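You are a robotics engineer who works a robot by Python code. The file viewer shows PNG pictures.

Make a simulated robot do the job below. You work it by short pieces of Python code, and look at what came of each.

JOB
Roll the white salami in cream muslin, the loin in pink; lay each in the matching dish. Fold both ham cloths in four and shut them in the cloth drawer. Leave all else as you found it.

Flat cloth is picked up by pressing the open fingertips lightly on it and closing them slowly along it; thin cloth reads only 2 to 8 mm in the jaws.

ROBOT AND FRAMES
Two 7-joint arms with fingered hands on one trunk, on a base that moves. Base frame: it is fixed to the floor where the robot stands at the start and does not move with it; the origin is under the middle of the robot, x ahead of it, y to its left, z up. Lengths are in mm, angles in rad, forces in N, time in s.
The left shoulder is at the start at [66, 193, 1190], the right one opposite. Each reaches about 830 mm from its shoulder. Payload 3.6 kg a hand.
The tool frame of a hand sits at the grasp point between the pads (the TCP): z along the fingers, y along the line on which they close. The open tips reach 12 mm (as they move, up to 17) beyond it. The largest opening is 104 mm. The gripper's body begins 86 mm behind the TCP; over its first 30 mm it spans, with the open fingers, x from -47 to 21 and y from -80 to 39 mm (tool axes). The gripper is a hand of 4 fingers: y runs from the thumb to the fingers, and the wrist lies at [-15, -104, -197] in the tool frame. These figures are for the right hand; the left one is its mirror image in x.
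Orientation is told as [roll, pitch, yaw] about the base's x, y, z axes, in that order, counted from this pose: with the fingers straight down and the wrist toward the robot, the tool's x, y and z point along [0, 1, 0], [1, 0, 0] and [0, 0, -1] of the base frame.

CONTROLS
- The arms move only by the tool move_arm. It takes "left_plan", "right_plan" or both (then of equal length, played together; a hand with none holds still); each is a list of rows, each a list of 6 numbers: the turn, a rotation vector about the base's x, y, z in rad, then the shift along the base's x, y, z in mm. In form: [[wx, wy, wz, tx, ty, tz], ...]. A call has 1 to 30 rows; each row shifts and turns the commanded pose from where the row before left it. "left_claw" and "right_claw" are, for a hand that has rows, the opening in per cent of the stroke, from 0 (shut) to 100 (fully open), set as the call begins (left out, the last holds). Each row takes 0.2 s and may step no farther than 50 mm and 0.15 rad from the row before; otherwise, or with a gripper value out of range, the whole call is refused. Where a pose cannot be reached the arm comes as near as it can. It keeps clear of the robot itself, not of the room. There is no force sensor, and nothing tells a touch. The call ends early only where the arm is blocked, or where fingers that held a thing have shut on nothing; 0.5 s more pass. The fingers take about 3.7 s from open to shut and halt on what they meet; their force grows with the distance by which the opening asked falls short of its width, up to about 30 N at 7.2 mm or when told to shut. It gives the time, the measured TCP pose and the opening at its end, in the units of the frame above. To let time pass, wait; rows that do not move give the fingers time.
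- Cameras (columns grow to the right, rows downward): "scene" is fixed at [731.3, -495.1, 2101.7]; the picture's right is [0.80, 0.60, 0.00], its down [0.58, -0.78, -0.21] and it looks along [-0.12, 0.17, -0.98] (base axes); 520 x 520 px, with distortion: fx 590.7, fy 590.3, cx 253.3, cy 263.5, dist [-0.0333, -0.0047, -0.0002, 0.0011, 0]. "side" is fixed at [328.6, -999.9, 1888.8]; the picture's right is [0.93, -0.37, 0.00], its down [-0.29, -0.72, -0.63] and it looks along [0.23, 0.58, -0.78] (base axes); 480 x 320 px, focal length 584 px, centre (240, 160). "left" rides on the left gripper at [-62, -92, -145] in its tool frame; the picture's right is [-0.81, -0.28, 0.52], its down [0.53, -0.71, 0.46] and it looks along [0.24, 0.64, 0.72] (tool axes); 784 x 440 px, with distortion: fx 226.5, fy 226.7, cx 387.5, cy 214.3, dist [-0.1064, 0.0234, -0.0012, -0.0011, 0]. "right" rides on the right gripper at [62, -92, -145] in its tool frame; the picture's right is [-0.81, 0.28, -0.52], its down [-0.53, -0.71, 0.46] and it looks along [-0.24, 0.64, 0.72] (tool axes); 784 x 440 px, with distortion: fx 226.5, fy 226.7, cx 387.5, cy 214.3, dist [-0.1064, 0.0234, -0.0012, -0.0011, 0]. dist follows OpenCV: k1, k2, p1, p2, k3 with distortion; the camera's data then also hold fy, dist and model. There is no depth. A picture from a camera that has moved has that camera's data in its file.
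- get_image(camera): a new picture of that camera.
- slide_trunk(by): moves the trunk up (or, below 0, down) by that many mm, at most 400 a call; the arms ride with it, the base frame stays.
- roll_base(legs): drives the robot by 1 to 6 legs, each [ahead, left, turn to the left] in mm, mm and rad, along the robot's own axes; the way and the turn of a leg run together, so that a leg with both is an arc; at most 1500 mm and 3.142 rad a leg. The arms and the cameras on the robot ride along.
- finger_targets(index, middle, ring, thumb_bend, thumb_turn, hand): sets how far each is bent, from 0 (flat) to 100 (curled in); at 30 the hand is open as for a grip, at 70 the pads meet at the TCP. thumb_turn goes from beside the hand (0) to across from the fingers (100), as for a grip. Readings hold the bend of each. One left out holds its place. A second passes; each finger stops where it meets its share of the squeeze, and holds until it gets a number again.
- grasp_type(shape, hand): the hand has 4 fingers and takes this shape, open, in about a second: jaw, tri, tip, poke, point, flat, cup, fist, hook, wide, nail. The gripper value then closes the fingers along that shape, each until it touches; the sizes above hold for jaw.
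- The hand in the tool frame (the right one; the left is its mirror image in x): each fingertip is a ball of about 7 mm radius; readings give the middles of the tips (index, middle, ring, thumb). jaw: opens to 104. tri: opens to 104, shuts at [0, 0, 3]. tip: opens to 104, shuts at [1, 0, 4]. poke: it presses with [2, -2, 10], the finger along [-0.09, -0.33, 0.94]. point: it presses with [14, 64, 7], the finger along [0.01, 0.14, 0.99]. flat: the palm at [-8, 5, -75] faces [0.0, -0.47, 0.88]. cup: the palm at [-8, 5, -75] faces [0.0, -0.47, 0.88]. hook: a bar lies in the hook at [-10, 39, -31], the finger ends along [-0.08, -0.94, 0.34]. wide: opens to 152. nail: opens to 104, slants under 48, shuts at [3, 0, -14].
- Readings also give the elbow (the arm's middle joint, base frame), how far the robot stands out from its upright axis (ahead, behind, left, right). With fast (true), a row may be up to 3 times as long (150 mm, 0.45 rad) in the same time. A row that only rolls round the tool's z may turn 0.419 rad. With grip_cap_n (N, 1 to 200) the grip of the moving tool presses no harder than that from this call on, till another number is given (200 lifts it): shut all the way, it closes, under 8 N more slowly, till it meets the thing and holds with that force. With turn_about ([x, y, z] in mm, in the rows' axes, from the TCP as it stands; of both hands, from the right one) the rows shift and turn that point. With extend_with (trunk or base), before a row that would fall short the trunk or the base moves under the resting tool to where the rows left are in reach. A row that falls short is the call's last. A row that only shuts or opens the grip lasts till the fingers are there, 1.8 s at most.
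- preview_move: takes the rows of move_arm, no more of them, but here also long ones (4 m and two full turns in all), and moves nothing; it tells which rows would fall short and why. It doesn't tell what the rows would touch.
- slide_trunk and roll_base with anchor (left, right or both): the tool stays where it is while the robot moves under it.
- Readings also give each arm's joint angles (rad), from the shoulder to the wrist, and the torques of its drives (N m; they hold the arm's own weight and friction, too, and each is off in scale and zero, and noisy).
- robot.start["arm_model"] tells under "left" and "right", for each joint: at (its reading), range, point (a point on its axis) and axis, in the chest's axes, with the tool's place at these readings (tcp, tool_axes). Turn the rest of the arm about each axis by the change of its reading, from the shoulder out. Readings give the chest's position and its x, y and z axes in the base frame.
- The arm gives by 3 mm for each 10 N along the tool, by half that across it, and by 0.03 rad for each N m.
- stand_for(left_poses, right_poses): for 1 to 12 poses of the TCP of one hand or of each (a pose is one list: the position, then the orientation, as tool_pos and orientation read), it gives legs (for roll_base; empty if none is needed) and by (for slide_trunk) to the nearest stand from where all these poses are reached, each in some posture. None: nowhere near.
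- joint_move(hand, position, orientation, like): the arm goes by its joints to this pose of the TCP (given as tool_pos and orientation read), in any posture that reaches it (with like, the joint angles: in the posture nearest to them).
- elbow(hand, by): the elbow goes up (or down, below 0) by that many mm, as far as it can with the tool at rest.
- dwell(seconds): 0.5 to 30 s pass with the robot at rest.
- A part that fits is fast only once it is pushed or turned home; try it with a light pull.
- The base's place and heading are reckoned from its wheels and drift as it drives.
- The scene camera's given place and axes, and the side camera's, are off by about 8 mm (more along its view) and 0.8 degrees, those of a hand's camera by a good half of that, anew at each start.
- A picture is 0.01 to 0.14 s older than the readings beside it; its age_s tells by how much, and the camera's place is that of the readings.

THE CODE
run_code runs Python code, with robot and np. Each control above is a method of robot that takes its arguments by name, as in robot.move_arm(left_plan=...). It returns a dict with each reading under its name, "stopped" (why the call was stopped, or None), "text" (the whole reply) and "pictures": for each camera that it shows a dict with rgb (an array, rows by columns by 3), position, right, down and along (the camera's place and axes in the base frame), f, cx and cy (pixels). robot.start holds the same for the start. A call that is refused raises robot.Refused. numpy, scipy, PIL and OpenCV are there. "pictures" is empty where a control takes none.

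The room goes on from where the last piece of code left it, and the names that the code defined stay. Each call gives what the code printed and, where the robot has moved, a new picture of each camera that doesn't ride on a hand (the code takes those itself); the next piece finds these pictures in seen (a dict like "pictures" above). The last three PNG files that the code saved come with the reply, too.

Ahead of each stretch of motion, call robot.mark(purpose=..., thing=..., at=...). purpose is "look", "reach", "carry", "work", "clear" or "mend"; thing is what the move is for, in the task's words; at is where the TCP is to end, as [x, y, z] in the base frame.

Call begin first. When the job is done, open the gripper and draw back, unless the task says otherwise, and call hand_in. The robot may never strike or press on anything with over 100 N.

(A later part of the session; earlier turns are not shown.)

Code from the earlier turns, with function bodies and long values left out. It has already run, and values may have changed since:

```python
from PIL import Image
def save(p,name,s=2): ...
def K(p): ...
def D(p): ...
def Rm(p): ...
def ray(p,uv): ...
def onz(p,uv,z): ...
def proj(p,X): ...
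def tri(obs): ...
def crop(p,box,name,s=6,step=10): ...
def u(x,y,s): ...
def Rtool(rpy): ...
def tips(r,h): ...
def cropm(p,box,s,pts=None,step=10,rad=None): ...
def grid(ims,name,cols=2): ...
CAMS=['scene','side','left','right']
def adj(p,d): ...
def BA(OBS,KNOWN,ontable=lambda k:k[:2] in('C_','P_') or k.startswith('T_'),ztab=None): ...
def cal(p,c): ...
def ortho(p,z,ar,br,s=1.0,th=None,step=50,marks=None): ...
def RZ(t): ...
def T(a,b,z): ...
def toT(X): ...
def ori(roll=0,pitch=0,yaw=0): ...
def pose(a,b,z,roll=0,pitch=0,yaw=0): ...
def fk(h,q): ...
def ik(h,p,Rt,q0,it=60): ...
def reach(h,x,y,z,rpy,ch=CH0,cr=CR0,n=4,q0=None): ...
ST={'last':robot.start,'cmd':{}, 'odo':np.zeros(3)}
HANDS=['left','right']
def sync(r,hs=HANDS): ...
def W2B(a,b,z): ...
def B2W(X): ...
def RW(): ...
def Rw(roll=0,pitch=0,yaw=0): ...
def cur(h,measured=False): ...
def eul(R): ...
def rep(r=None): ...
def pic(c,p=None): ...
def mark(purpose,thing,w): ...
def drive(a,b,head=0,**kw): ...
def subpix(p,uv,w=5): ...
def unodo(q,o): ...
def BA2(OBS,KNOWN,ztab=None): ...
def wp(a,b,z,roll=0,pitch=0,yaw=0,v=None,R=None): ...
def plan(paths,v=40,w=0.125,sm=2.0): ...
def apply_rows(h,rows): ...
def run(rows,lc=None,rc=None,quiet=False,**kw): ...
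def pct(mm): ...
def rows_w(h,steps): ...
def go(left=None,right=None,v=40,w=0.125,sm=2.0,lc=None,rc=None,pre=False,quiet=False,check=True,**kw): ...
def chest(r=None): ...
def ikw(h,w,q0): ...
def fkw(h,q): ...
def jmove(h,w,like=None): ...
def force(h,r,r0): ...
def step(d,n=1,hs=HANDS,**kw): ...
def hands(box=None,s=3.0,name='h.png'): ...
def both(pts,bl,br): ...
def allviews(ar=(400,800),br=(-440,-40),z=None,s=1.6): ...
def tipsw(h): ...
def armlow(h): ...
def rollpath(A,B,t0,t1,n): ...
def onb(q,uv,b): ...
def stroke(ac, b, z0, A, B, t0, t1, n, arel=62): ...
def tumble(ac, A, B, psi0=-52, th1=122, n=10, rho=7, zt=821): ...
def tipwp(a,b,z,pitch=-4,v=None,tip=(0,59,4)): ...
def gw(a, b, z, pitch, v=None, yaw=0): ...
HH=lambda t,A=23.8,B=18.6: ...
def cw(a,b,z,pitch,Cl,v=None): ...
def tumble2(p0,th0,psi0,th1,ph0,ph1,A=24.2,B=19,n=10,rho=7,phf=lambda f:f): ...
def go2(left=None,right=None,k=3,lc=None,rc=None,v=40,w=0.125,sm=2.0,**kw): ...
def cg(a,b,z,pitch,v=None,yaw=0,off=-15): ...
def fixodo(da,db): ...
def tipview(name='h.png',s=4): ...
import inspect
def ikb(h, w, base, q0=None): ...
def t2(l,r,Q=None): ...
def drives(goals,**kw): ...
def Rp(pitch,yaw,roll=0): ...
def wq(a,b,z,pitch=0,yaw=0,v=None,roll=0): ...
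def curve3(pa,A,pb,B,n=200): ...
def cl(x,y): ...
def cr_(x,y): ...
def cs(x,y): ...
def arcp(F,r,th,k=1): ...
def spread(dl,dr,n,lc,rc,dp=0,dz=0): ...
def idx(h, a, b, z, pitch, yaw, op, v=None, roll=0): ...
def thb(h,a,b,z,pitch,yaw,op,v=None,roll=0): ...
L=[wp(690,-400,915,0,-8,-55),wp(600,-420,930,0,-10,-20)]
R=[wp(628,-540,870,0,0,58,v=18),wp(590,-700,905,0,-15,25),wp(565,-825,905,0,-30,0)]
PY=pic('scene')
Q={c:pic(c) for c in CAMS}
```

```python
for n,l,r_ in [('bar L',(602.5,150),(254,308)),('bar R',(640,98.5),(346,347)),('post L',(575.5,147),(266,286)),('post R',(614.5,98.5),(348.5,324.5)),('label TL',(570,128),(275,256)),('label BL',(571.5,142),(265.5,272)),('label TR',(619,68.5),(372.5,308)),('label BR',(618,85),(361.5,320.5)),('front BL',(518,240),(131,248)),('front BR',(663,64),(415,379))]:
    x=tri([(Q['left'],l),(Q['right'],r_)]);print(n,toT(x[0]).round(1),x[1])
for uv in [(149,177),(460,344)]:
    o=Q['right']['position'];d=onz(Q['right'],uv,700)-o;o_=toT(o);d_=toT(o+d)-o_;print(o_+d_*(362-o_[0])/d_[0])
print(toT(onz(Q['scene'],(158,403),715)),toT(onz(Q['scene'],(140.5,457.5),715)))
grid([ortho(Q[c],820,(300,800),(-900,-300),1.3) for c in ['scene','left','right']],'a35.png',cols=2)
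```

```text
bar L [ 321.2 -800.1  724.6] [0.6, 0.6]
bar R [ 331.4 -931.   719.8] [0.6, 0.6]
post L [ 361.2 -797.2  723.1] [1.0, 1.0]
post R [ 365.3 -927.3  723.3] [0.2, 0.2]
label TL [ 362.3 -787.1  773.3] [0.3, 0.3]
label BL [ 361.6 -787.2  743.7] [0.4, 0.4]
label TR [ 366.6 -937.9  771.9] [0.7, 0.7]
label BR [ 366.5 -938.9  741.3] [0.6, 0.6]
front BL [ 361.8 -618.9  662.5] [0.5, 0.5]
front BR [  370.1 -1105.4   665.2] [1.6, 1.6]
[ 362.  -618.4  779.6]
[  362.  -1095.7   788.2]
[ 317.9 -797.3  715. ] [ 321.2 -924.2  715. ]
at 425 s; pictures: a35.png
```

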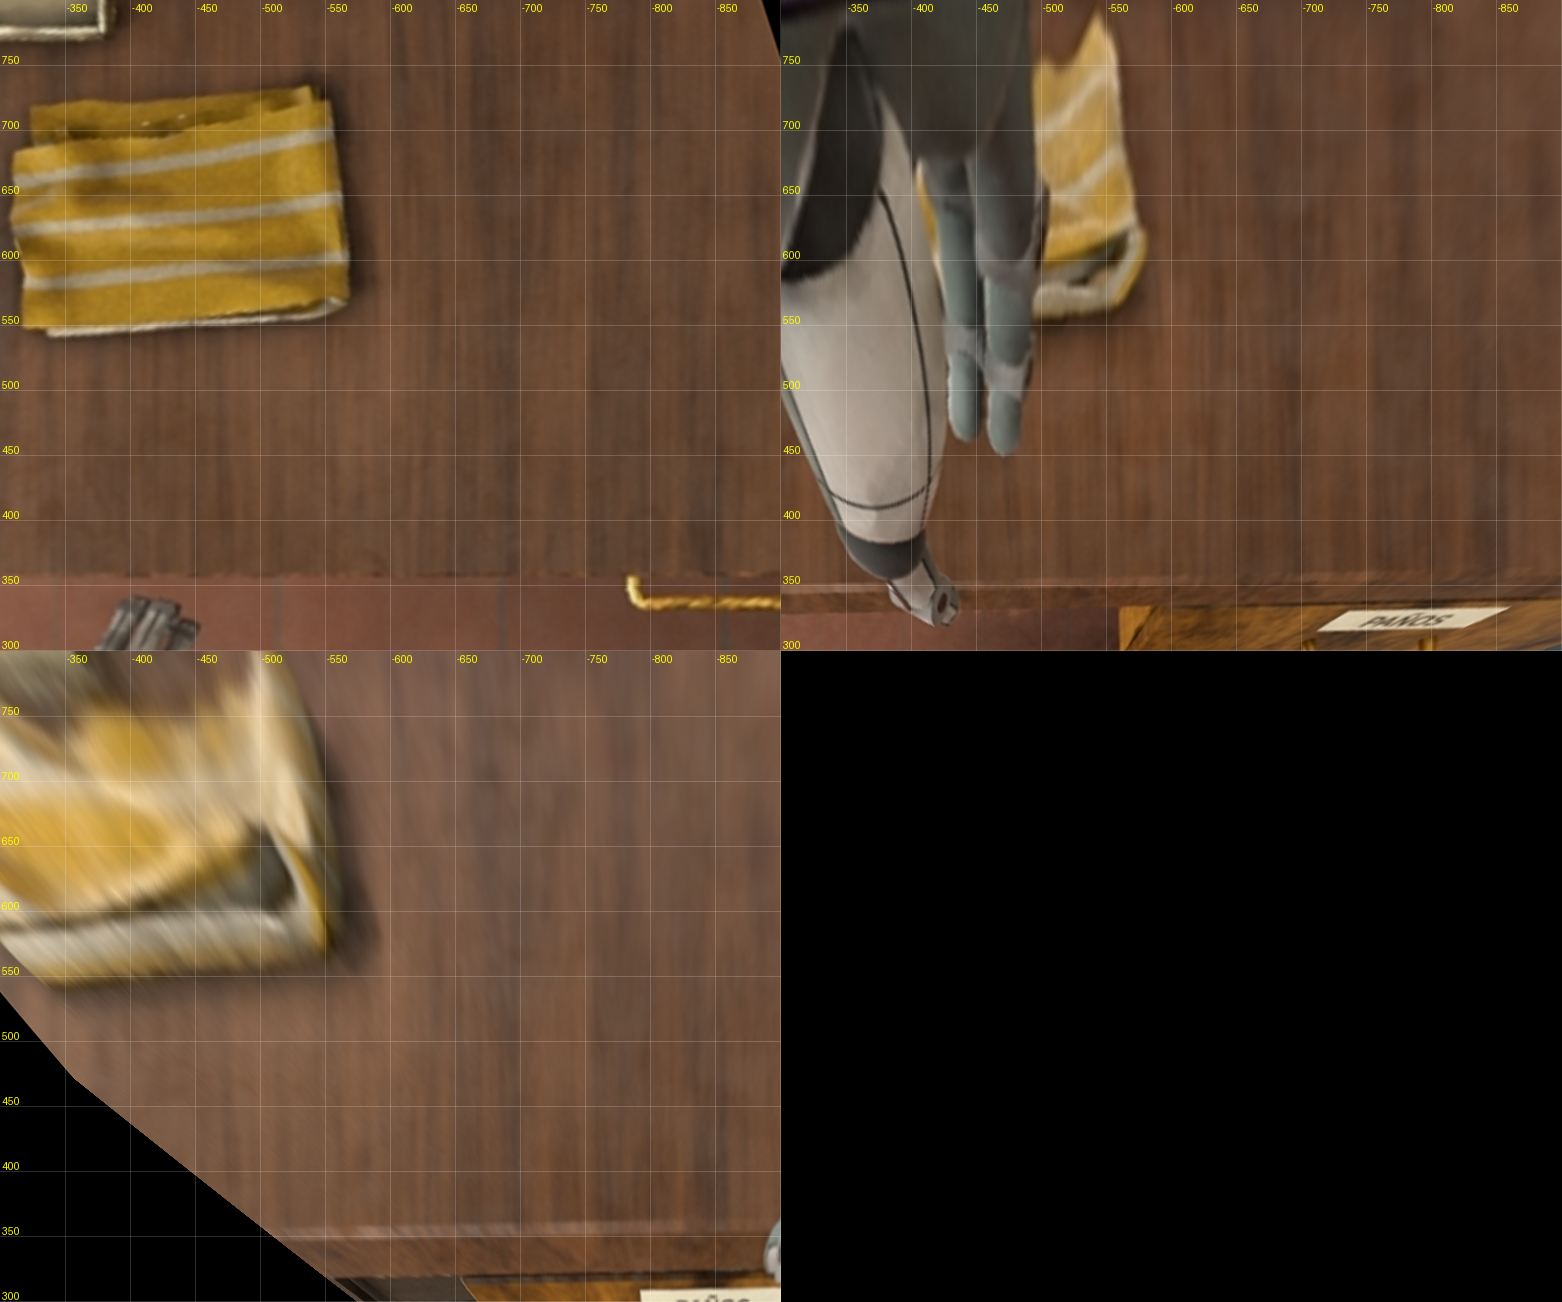

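```python
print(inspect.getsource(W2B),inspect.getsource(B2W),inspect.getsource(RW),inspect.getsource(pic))
q=ST['last']['right_joint angles']
for a,z,p in [(280,800,-40),(329,717,-40),(250,717,-38),(170,717,-35),(110,717,-30),(60,717,-30)]:
    q,ep,er=ikw('right',wp(a,-855,z,0,p,1),q);print(a,z,round(ep,1),q.round(2),fkw('right',q)[2][3].round())
```

```text
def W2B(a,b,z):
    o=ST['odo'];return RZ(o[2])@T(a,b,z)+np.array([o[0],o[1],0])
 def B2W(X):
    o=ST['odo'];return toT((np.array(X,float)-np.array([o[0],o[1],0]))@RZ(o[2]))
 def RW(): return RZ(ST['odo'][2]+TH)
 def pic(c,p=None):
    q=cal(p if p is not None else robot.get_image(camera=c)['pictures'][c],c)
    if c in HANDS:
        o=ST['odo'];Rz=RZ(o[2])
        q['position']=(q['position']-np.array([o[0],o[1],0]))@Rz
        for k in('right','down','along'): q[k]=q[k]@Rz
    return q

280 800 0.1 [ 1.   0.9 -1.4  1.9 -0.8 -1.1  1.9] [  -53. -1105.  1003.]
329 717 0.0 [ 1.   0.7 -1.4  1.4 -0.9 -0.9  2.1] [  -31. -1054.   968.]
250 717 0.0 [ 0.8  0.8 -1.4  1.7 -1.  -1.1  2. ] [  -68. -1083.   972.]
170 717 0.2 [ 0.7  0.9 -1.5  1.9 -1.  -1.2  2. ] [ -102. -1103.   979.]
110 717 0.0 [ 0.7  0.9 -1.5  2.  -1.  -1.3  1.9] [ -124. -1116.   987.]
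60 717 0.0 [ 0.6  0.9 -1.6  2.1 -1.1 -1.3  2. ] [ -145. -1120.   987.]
at 425 s; pictures: none, as the robot has not moved
```

```python
r=go(right=[wp(262,-856,830,0,-38,1),wp(285,-853,772,0,-40,1,v=25),wp(309,-852,743,0,-40,1,v=14)],rc=38)
Qr=pic('right');Ql=pic('left')
bar=np.array([T(322.5+ (i/6)*6,-805-i*20,723.5-i*0.4) for i in range(7)])
grid([cropm(Qr,(250,150,500,400),3.2,step=20,pts=bar),cropm(Ql,(560,40,720,200),5,step=20,pts=bar)],'h36.png')
```

```text
left [ 302.6 -457.6  930.2] [  0.  -10.  -19.7] err [ 2.2  0.1 -1.4] [-0.   0.3 -0. ] open 53.7 bend [49.0, 49.0, 49.0, 49.0, 100.0] elbow [ -48. -217. 1125.]
right [ 311.4 -851.8  742.1] [  0.  -39.6   1. ] err [ 2.4  0.2 -0.9] [-0.   0.4  0. ] open 38.9 bend [55.0, 55.0, 55.0, 55.0, 100.0] elbow [  -35. -1073.   979.]
t 427.6 base [-232.6 -695. ] 0.6 chest [-184.7 -691.5 1201.3] tilt 24.5
at 428 s; pictures: scene, side, h36.png
```

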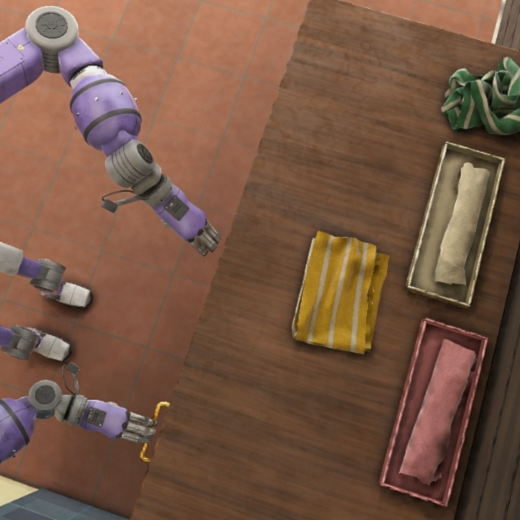

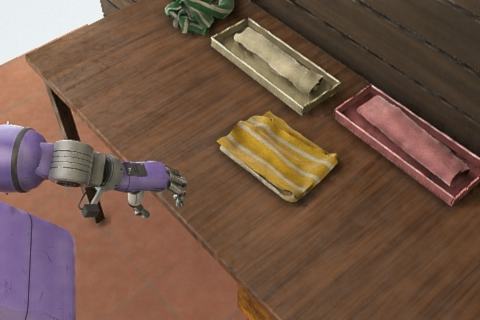

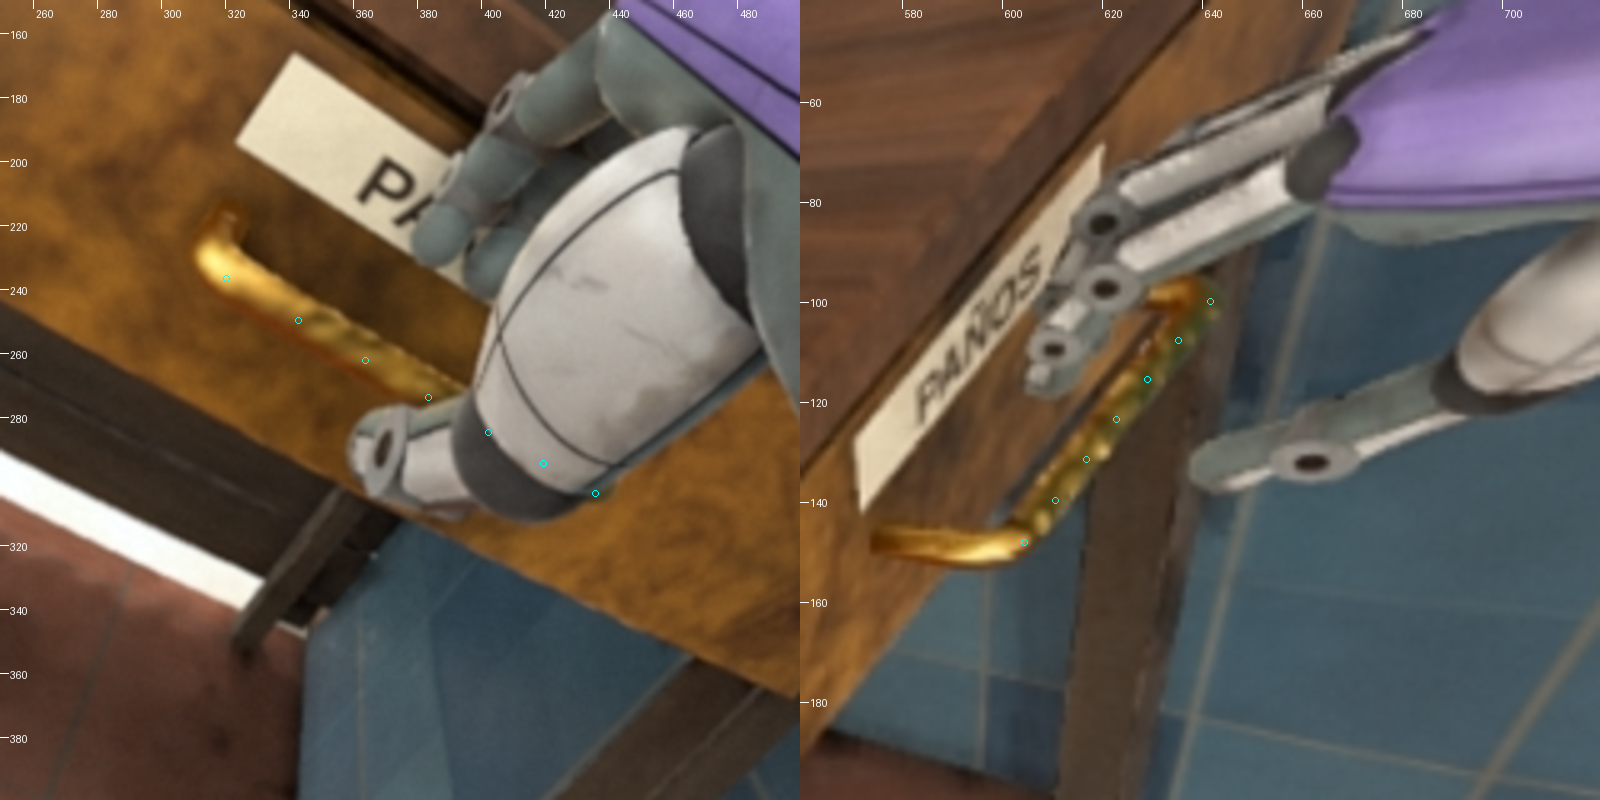

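```python
sync(ST['last'])
r0=ST['last']
r=go(right=[wp(328.5,-852,720,0,-40,1,v=10)],quiet=True)
r=run({'right':rows_w('right',[(0,0,0)]*2)},rc=0,grip_cap_n=25)
r=run({'right':rows_w('right',[(0,0,0)]*2)})
print(r['right_fingertips'])
Qr=pic('right');Ql=pic('left')
grid([cropm(Qr,(250,150,500,400),3.2,step=20),cropm(Ql,(560,40,720,200),5,step=20)],'h37.png')
```

```text
left [ 303.2 -457.9  930.1] [  0.  -10.  -19.8] err [ 0.6 -0.3 -0.1] [-0.  -0.  -0.1] open 53.7 bend [49.0, 49.0, 49.0, 49.0, 100.0] elbow [ -48. -217. 1125.]
right [ 328.3 -852.9  715.1] [  0.1 -39.7   1. ] err [-0.2 -0.9 -4.9] [0.1 0.3 0.1] open 3.5 bend [71.0, 71.0, 69.0, 69.0, 100.0] elbow [  -28. -1054.   968.]
t 431.2 base [-232.6 -695. ] 0.6 chest [-183.8 -691.7 1201.2] tilt 24.6
left [ 303.3 -457.6  930. ] [  0.  -10.  -19.7] err [ 0.7 -0.  -0.2] [0. 0. 0.] open 53.7 bend [49.0, 49.0, 49.0, 49.0, 100.0] elbow [ -48. -217. 1125.]
right [ 327.9 -851.3  714.1] [  0.1 -39.6   1.2] err [-0.6  0.7 -5.9] [0.1 0.4 0.3] open 3.8 bend [71.0, 71.0, 70.0, 69.0, 100.0] elbow [  -28. -1054.   967.]
t 431.7 base [-232.6 -695. ] 0.6 chest [-183.6 -691.6 1201.2] tilt 24.6
[[2.4, 4.7, 2.4], [-10.8, 5.2, 1.6], [-27.9, 8.1, 0.1], [-1.5, -5.1, 0.9]]
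at 432 s; pictures: scene, side, h37.png
```

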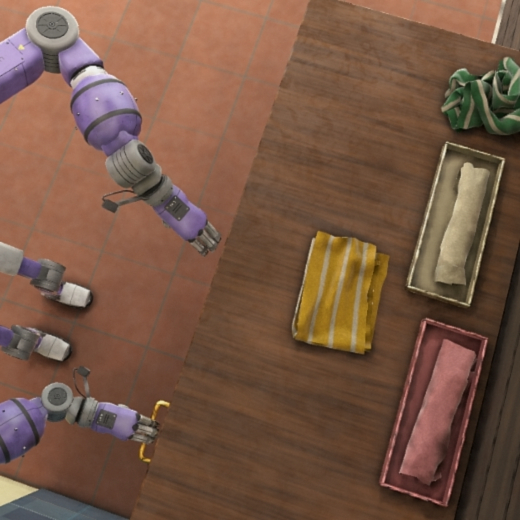

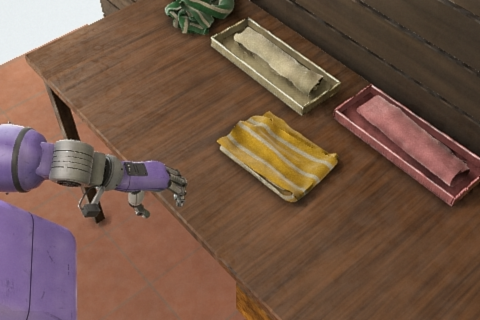

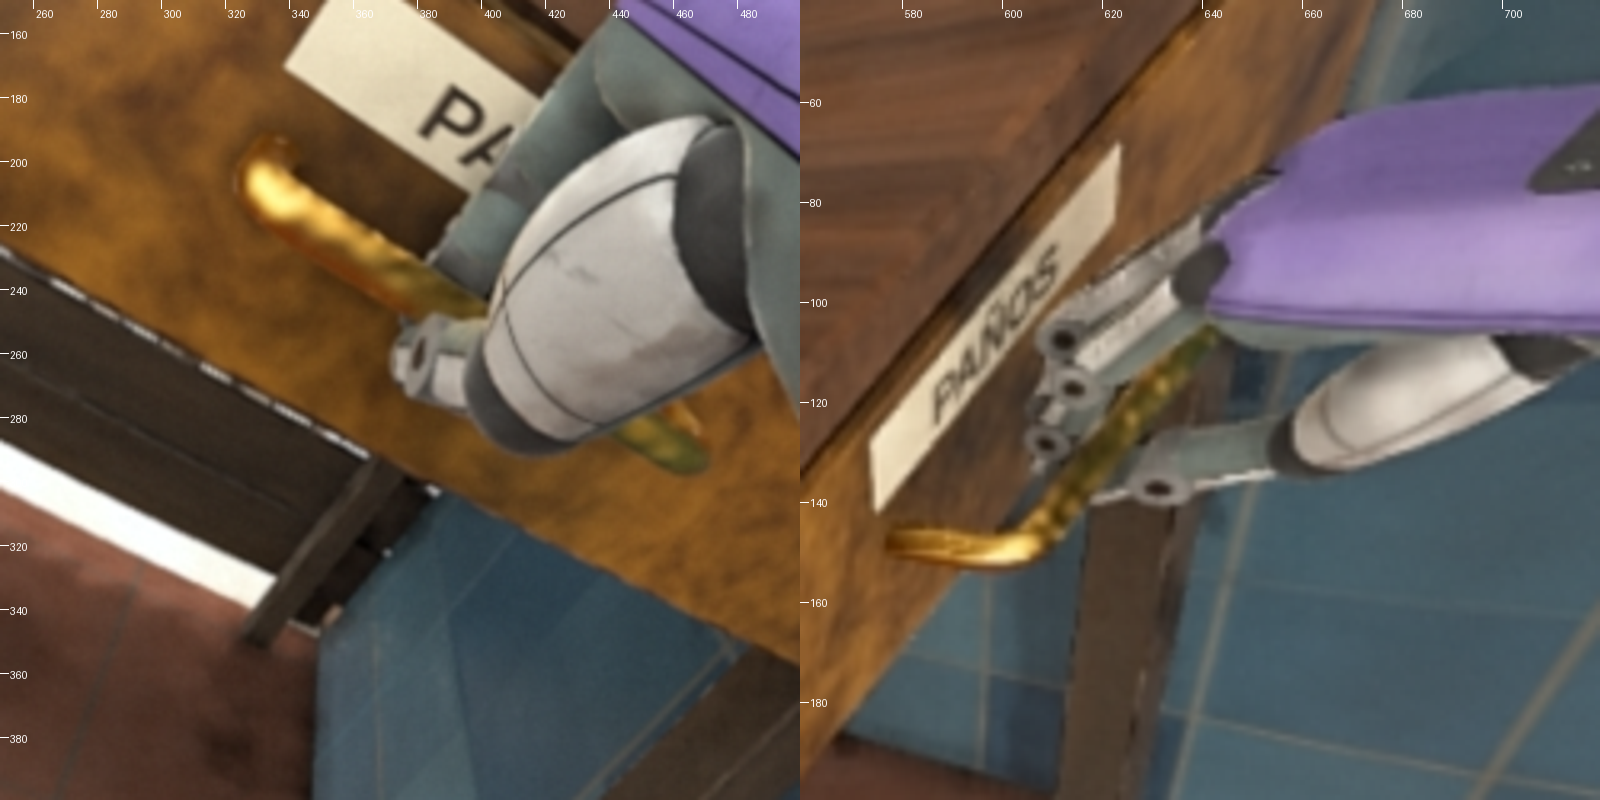

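```python
mark('work','cloth drawer',(60,-856,715))
r0=ST['last']
r=go(right=[wp(318,-852,715,0,-40,1,v=7),wp(128,-855,715,0,-40,1,v=22)])
print(force('right',r,r0))
Q={c:pic(c) for c in CAMS}
grid([Image.fromarray(Q[c]['rgb']).resize((1176,660),Image.LANCZOS) for c in HANDS],'h38.png',cols=1)
```

```text
left [ 303.  -457.9  929.9] [  0.  -10.  -19.8] err [ 0.4 -0.4 -0.3] [-0.  -0.  -0.1] open 53.7 bend [49.0, 49.0, 49.0, 49.0, 100.0] elbow [ -48. -217. 1125.]
right [ 129.3 -855.3  712.2] [  0.2 -40.    1. ] err [ 1.3 -0.3 -2.8] [0.1 0.  0.2] open 1.6 bend [71.0, 72.0, 70.0, 70.0, 100.0] elbow [ -122. -1101.   971.]
t 434.8 base [-232.6 -695. ] 0.6 chest [-184.1 -691.9 1201.2] tilt 24.6
[20.1  0.4 -4.5]
at 435 s; pictures: scene, side, h38.png
```

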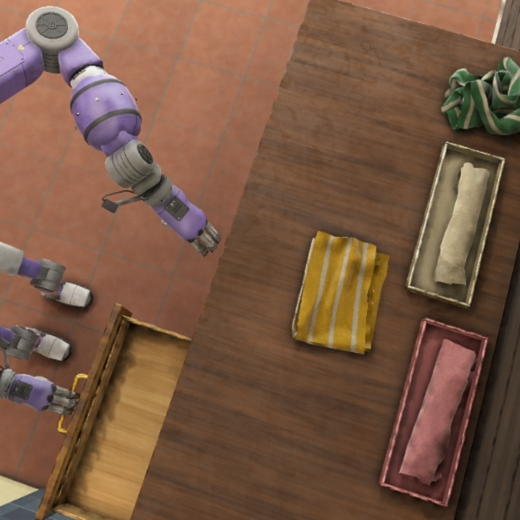

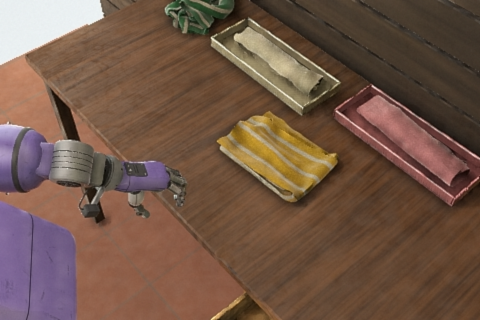

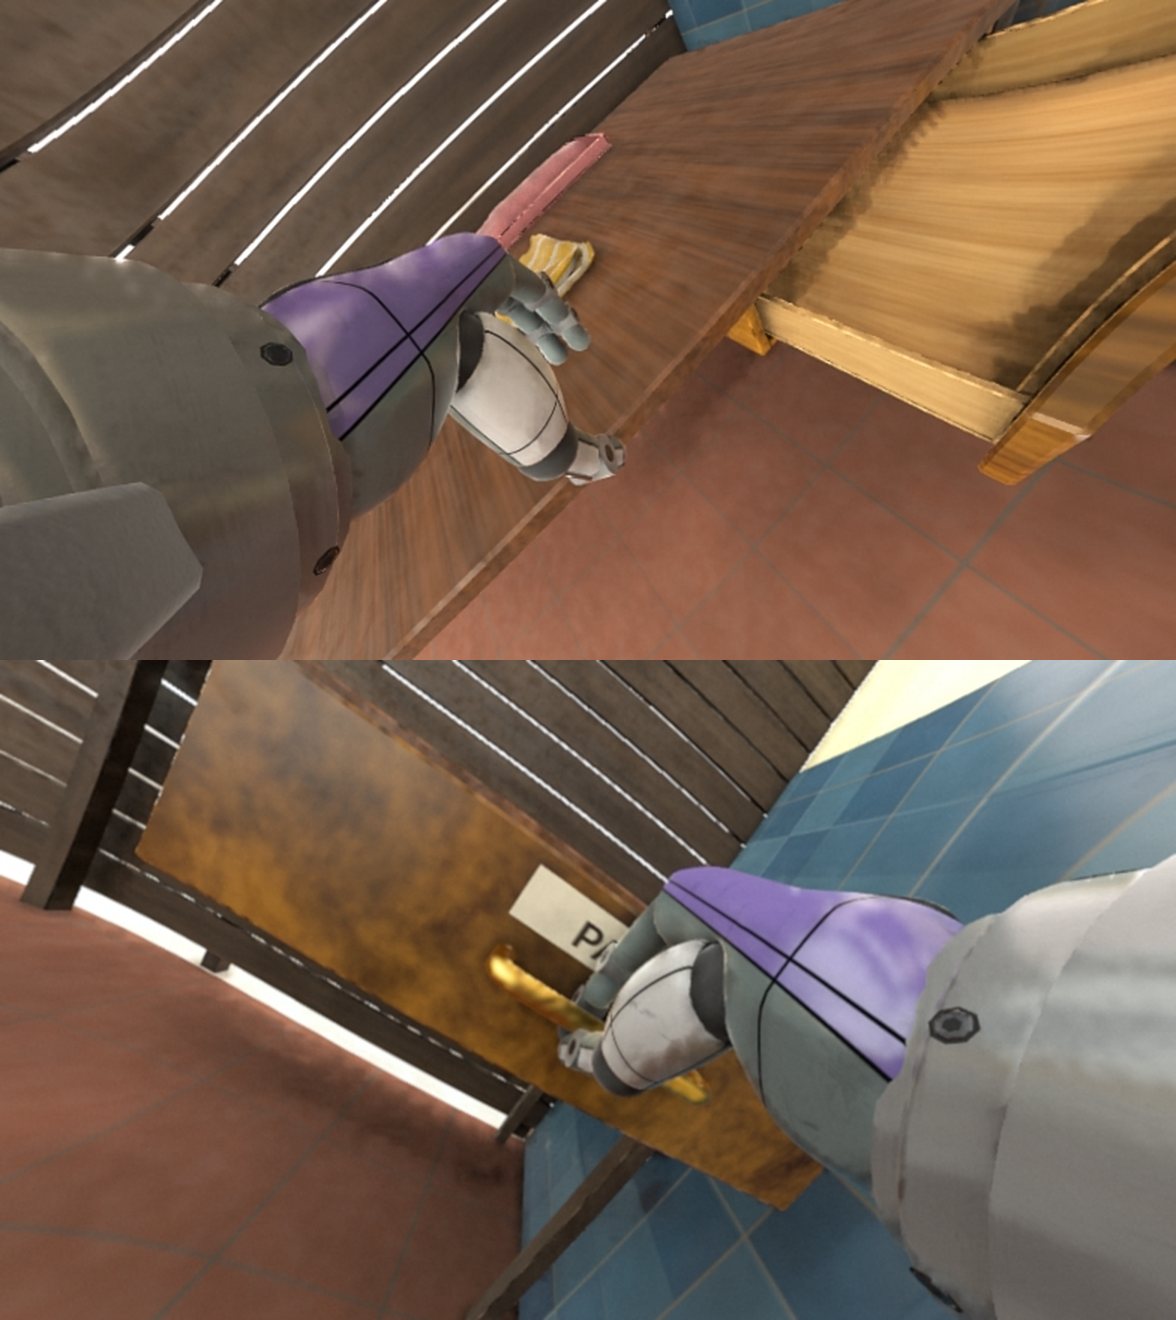

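```python
for i in range(6):
    p,Rc=cur('right')
    r=run({'right':rows_w('right',[(-15,-0.25,-0.2)])},quiet=True)
    e=cur('right',True)[0]-cur('right')[0];print(cur('right',True)[0].round(1),e.round(1),r['right_opening'])
    if e[0]>3.5: break
rep()
Q={c:pic(c) for c in CAMS}
grid([Image.fromarray(Q[c]['rgb']).resize((1176,660),Image.LANCZOS) for c in ['left']],'h39.png',cols=1)
ortho(Q['scene'],690,(-50,450),(-1150,-560),1.6).save('a39.png')
```

```text
[ 113.7 -855.6  712.2] [ 0.7 -0.4 -2.6] 1.6
[  99.8 -855.9  712.2] [ 1.8 -0.4 -2.4] 1.9
[  83.9 -856.3  712.2] [ 0.9 -0.5 -2.2] 1.9
[  69.5 -856.7  712.1] [ 1.5 -0.7 -2.1] 1.6
[  54.6 -857.2  712.1] [ 1.6 -1.  -1.9] 1.4
[  39.3 -857.4  712. ] [ 1.3 -0.9 -1.8] 0.8
left [ 302.8 -457.9  930.1] [  0.  -10.  -19.8] err [ 0.2 -0.4 -0.1] [-0.  -0.  -0.1] open 53.7 bend [49.0, 49.0, 49.0, 49.0, 100.0] elbow [ -48. -217. 1124.]
right [  39.3 -857.4  712. ] [ -0.1 -40.3   1.2] err [ 1.3 -0.9 -1.8] [-0.1 -0.3  0.1] open 0.8 bend [71.0, 72.0, 71.0, 70.0, 100.0] elbow [ -159. -1105.   971.]
t 438.9 base [-232.6 -695. ] 0.6 chest [-184.2 -691.9 1200.7] tilt 24.6
at 439 s; pictures: scene, side, h39.png, a39.png
```

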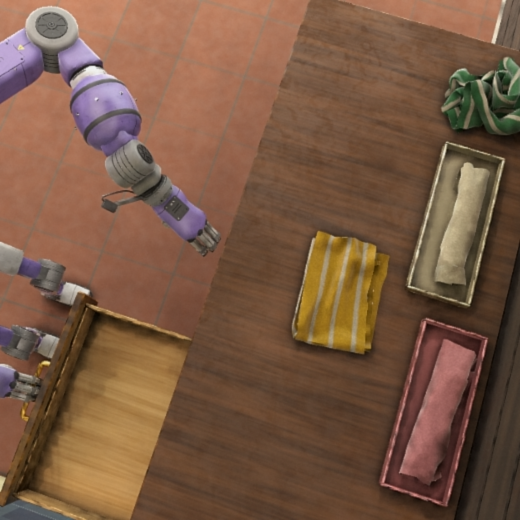

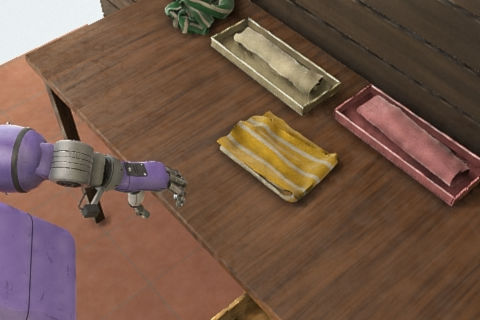

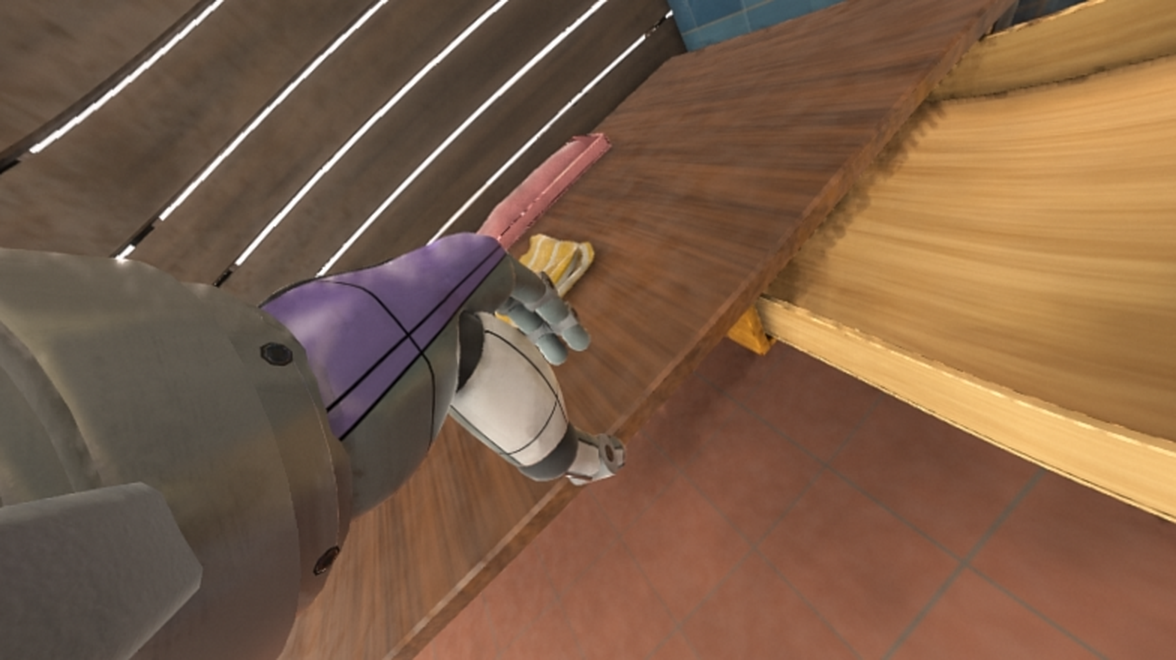

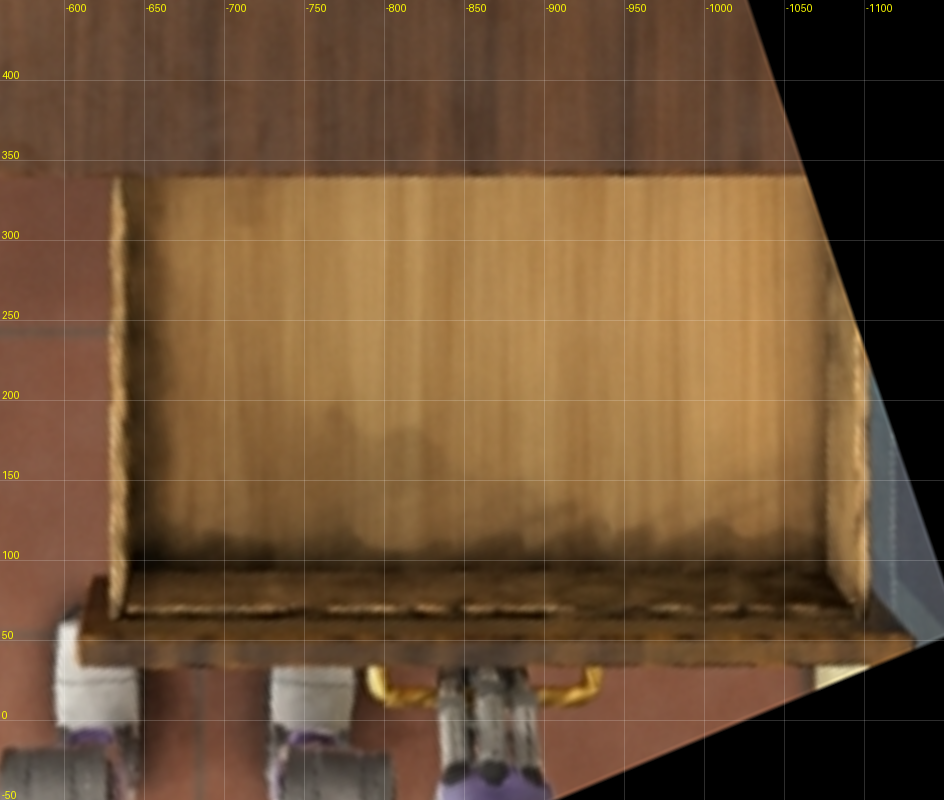

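```python
o=Q['left']['position']
for uv in [(680,60),(760,42)]:
    o_=toT(o);d_=toT(onz(Q['left'],uv,700))-o_;print(o_+d_*(-1084-o_[1])/d_[1])
mark('clear','cloth drawer',(20,-850,810))
R=[wp(24,-857,735,0,-40,1,v=12),wp(22,-855,770,0,-36,1,v=22),wp(50,-845,830,0,-25,3),wp(200,-770,880,0,-12,10),wp(420,-635,890,0,-4,18)]
L=[wp(*cur('left')[0],R=cur('left')[1])]*3+[wp(350,-459,915,0,-7,-14),wp(410,-461,890,0,-4,-8)]
print(go(left=L,right=R,pre=True))
```

```text
[  346. -1084.   681.]
[  284.4 -1084.    682.6]
19 rows: right hand would fall short: row 7, 8, 9, 10 (row 7: joint 4 at its end (1 is at the shoulder); short by 11.0 mm and 0.017 rad; another posture of the arm reaches the last pose; with extend_with the robot looks for a place from which the rows are in reach)
False
at 439 s; pictures: scene, side
```

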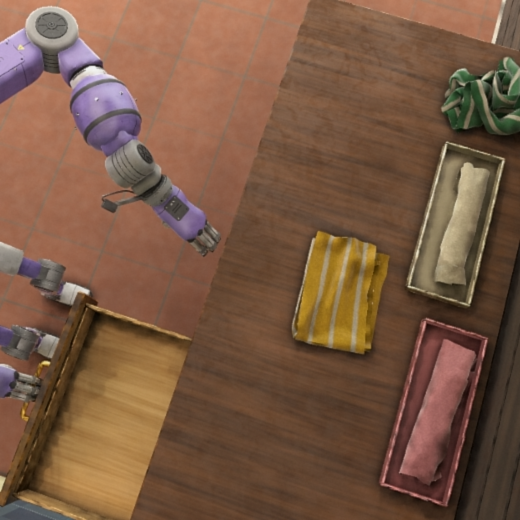

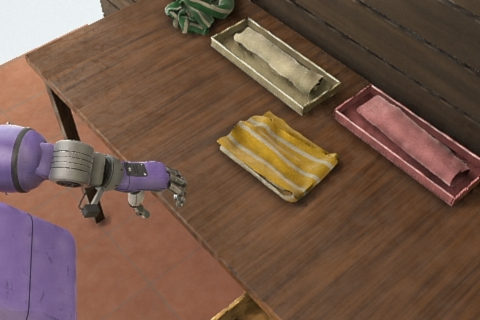

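```python
R=[wp(24,-857,735,0,-42,1,v=12),wp(24,-855,775,0,-50,1,v=22),wp(52,-850,828,0,-55,2),wp(200,-790,865,0,-35,8),wp(420,-635,890,0,-4,18)]
L=[wp(*cur('left')[0],R=cur('left')[1])]*3+[wp(350,-459,915,0,-7,-14),wp(410,-461,890,0,-4,-8)]
if go(left=L,right=R,pre=True):
    r=run({'right':rows_w('right',[(0,0,0)]*1)},rc=37,grip_cap_n=200)
    print(r['right_fingertips'])
    sync(r)
    r=go(left=L,right=R,lc=37)
    mark('reach','folded yellow ham cloth',(578,-535,833))
    drive(-112,-600,0)
    Q={c:pic(c) for c in CAMS}
    grid([ortho(Q[c],824,(480,780),(-620,-280),2.4,step=25,marks=np.vstack([tipsw('left'),tipsw('right')])) for c in ['left','right']],'a40.png')
    hands(name='h40.png')
```

```text
19 rows: every row is in reach
left [ 302.3 -457.7  930.2] [  0.  -10.  -19.8] err [-0.3 -0.1  0. ] [-0.  -0.  -0.1] open 53.7 bend [49.0, 49.0, 49.0, 49.0, 100.0] elbow [ -48. -217. 1124.]
right [  37.  -856.4  714. ] [ -0.3 -40.4   1.2] err [-1.   0.1  0.2] [-0.2 -0.4  0. ] open 35.9 bend [55.0, 57.0, 56.0, 57.0, 100.0] elbow [ -160. -1106.   971.]
t 440.6 base [-232.6 -695. ] 0.6 chest [-184.8 -691.5 1200.7] tilt 24.6
[[6.0, 26.3, 4.7], [-11.2, 25.2, 3.0], [-26.4, 26.0, 1.5], [0.5, -26.6, 2.7]]
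left [ 410.6 -461.2  890.3] [ 0.1 -4.4 -8.1] err [ 0.6 -0.2  0.3] [ 0.1 -0.4 -0.1] open 38.1 bend [55.0, 55.0, 55.0, 55.0, 100.0] elbow [  41. -290. 1090.]
right [ 420.6 -635.   889.5] [ 0.2 -3.9 17.8] err [ 0.6 -0.  -0.5] [ 0.2  0.2 -0.2] open 35.9 bend [55.0, 55.0, 55.0, 57.0, 100.0] elbow [ 124. -905. 1075.]
t 445.0 base [-232.6 -695. ] 0.6 chest [-184.7 -691.6 1201.5] tilt 24.5
left [ 537.4 -375.3  889.6] [-0.1 -4.  -8.7] err [0. 0. 0.] [0. 0. 0.] open 38.1 bend [55.0, 55.0, 55.0, 55.0, 100.0] elbow [ 171. -201. 1091.]
right [ 546.3 -549.6  889. ] [ 0.1 -3.9 17.2] err [0. 0. 0.] [0. 0. 0.] open 35.9 bend [55.0, 55.0, 55.0, 57.0, 100.0] elbow [ 247. -817. 1075.]
t 446.8 base [-112.6 -600.2] -0.4 chest [ -59.4 -600.  1201.5] tilt 24.6
at 447 s; pictures: scene, side, a40.png, h40.png
```

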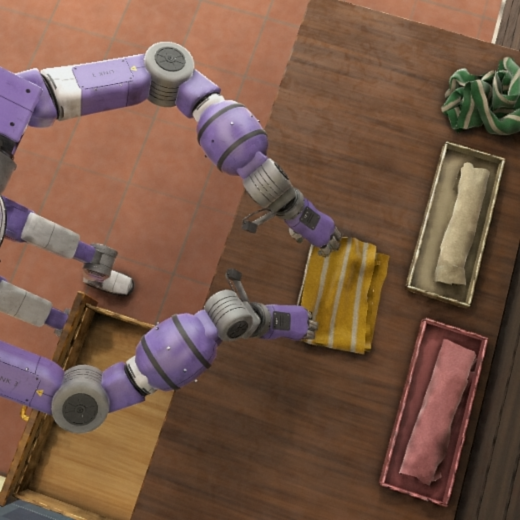

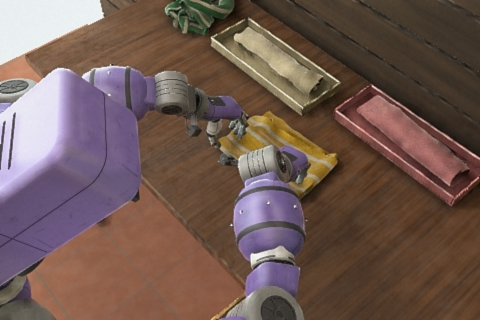

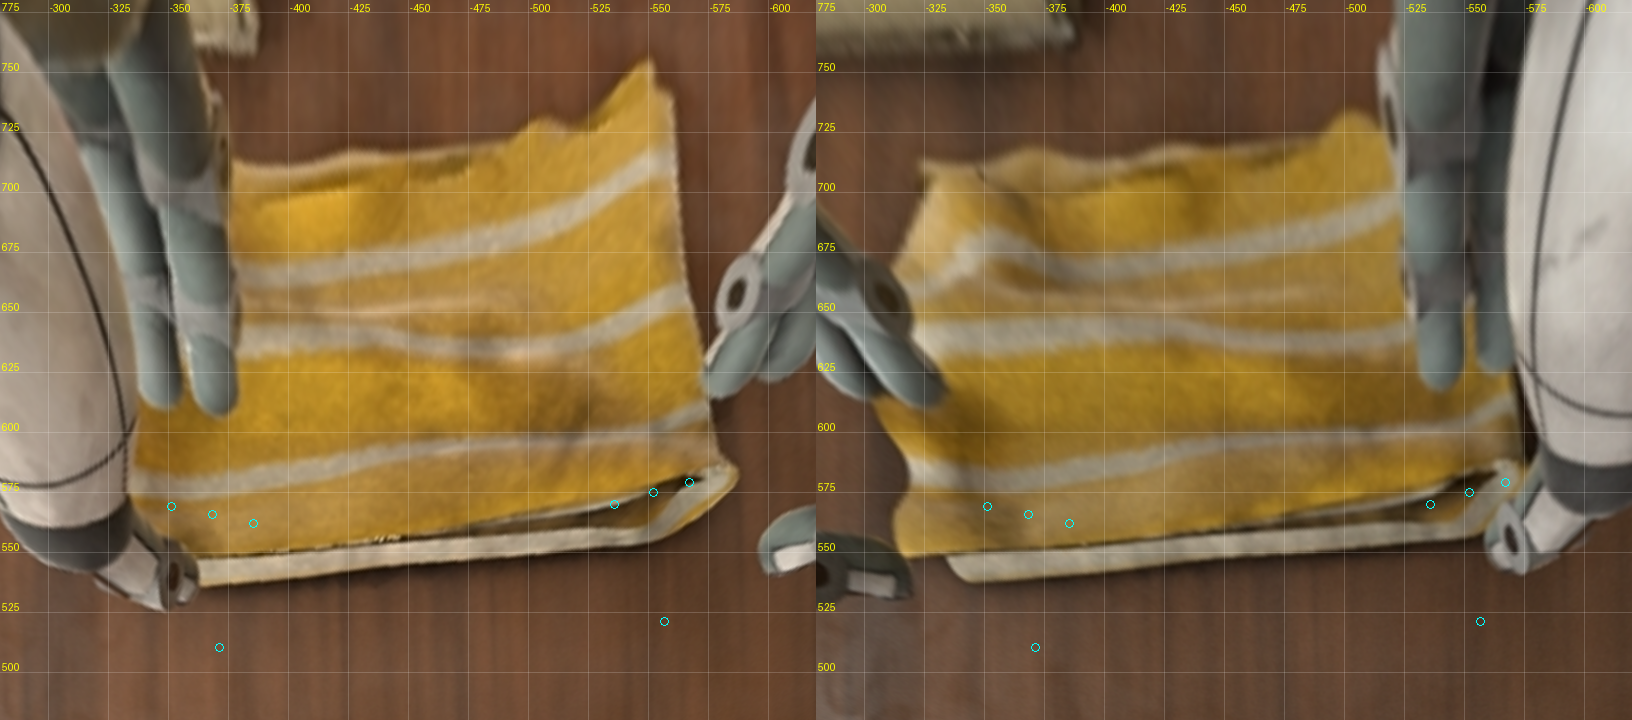

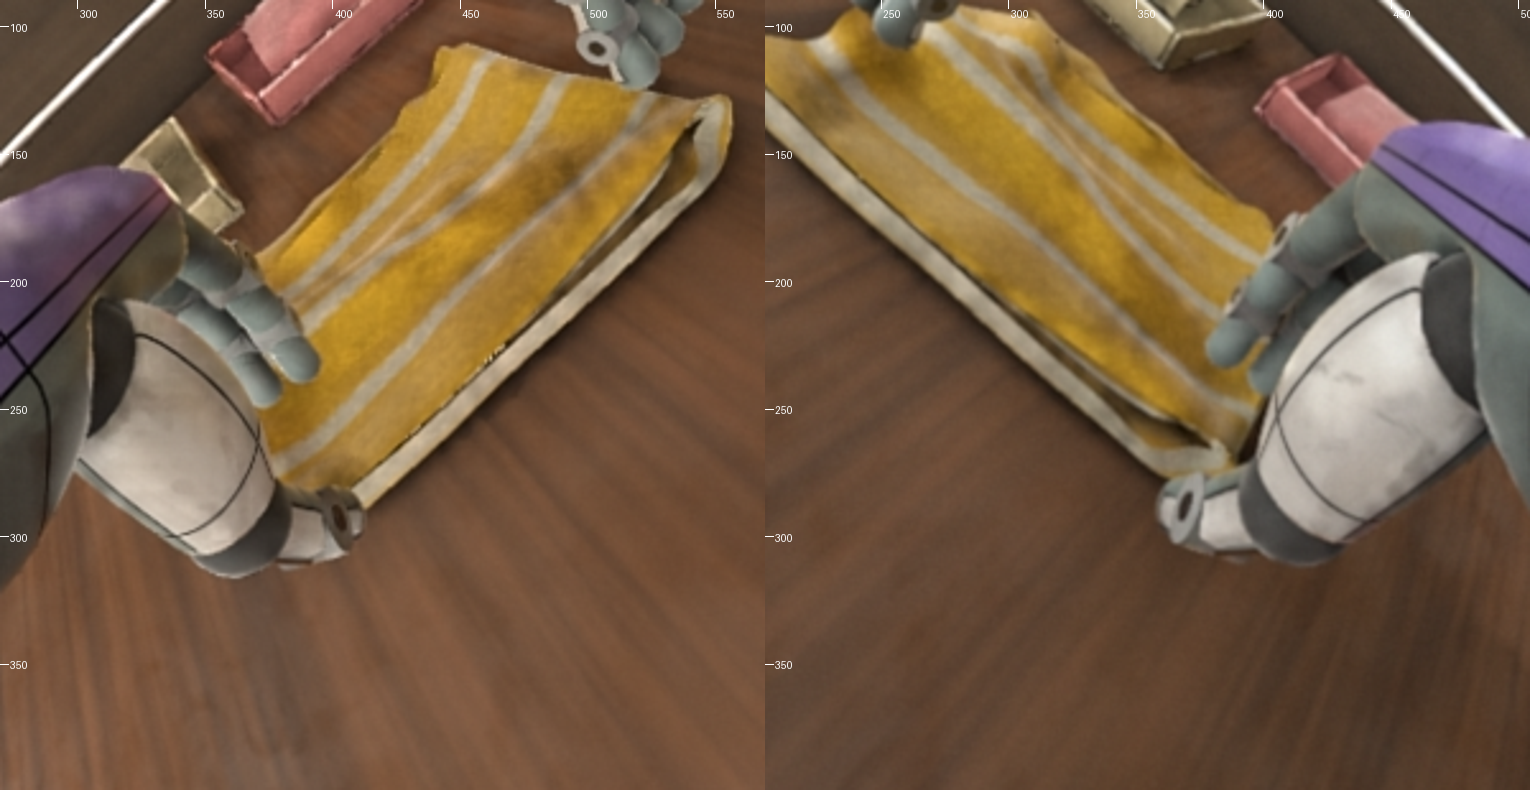

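```python
L=[wp(551,-362,860,0,-4,-6,v=18),wp(552,-361,842,0,-4,-6,v=10),wp(552,-361,833.5,0,-4,-6,v=6)]
R=[wp(568,-529,865,0,-4,15,v=18),wp(569,-528,842,0,-4,15,v=10),wp(569,-528,833.5,0,-4,15,v=6)]
r=go(left=L,right=R)
print(tipsw('left').round(),tipsw('right').round())
Q=tipview('h41.png')
```

```text
left [ 551.2 -361.3  834.4] [-0.1 -4.  -6.2] err [-0.8 -0.3  0.9] [-0.1  0.  -0.2] open 38.1 bend [55.0, 55.0, 55.0, 55.0, 100.0] elbow [ 174. -217. 1068.]
right [ 568.8 -528.2  834.1] [-0.2 -4.2 15.1] err [-0.2 -0.2  0.6] [-0.1 -0.2  0.1] open 35.9 bend [55.0, 55.0, 55.0, 57.0, 100.0] elbow [ 242. -760. 1064.]
t 448.8 base [-112.4 -599.9] -0.4 chest [ -59.9 -600.3 1201.5] tilt 24.6
[[ 576. -371.  833.]
 [ 579. -353.  832.]
 [ 582. -336.  836.]
 [ 524. -359.  830.]] [[ 593. -516.  831.]
 [ 597. -532.  831.]
 [ 601. -547.  835.]
 [ 543. -535.  829.]]
at 449 s; pictures: scene, side, h41.png
```

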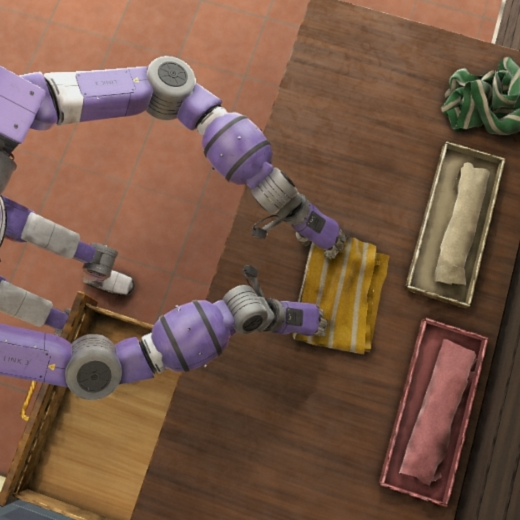

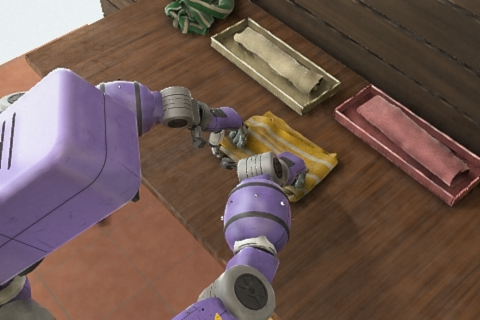

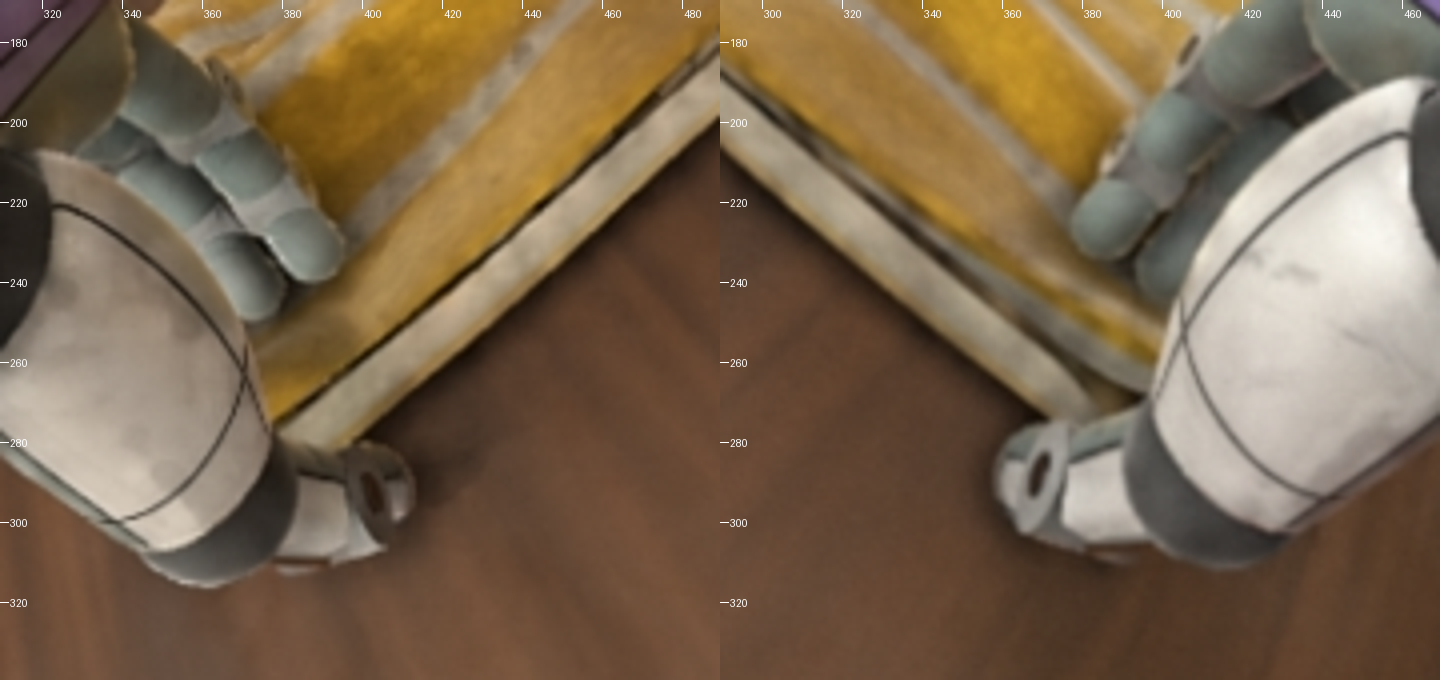

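```python
def ydir(h):
    y=cur(h)[1][:,1]*[1,1,0];return y/np.linalg.norm(y)
rows={h:rows_w(h,[tuple(ydir(h)*2.3+[0,0,-0.7 if i<2 else 0]) for i in range(7)]+[(0,0,0)]*2) for h in HANDS}
r=run(rows,lc=0,rc=0,grip_cap_n=200)
mark('carry','folded yellow ham cloth',(190,-920,700))
pl,pr=cur('left')[0],cur('right')[0]
r=go(left=[wp(pl[0]-12,pl[1],852,0,-6,-6,v=10)],right=[wp(pr[0]-12,pr[1],852,0,-6,15,v=10)])
Q=hands(name='h42.png')
cropm(pic('side'),(200,90,360,220),6,step=20).save('c42.png')
```

```text
left [ 567.7 -364.1  835.6] [-0.2 -4.2 -6.2] err [-0.3 -1.4  3.5] [-0.2 -0.2 -0.2] open 1.1 bend [70.0, 71.0, 72.0, 64.0, 100.0] elbow [ 186. -231. 1069.]
right [ 583.9 -522.6  835.1] [-0.1 -4.4 15.1] err [-0.6  1.2  3. ] [-0.  -0.4  0.1] open 0.0 bend [70.0, 71.0, 72.0, 69.0, 100.0] elbow [ 247. -737. 1088.]
t 451.1 base [-112.3 -600. ] -0.4 chest [ -60.7 -600.4 1201.6] tilt 24.6
left [ 555.3 -363.   852.2] [ 0.  -6.  -5.8] err [-0.7 -0.3  0.2] [-0.  -0.   0.2] open 0.0 bend [70.0, 71.0, 72.0, 66.0, 100.0] elbow [ 173. -213. 1071.]
right [ 572.4 -523.3  851.8] [-0.1 -6.2 15.1] err [-0.2  0.5 -0.2] [-0.1 -0.2  0.1] open 0.0 bend [70.0, 71.0, 72.0, 69.0, 100.0] elbow [ 253. -770. 1091.]
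t 452.7 base [-112.4 -599.9] -0.4 chest [ -59.8 -600.3 1200.9] tilt 24.6
at 453 s; pictures: scene, side, h42.png, c42.png
```

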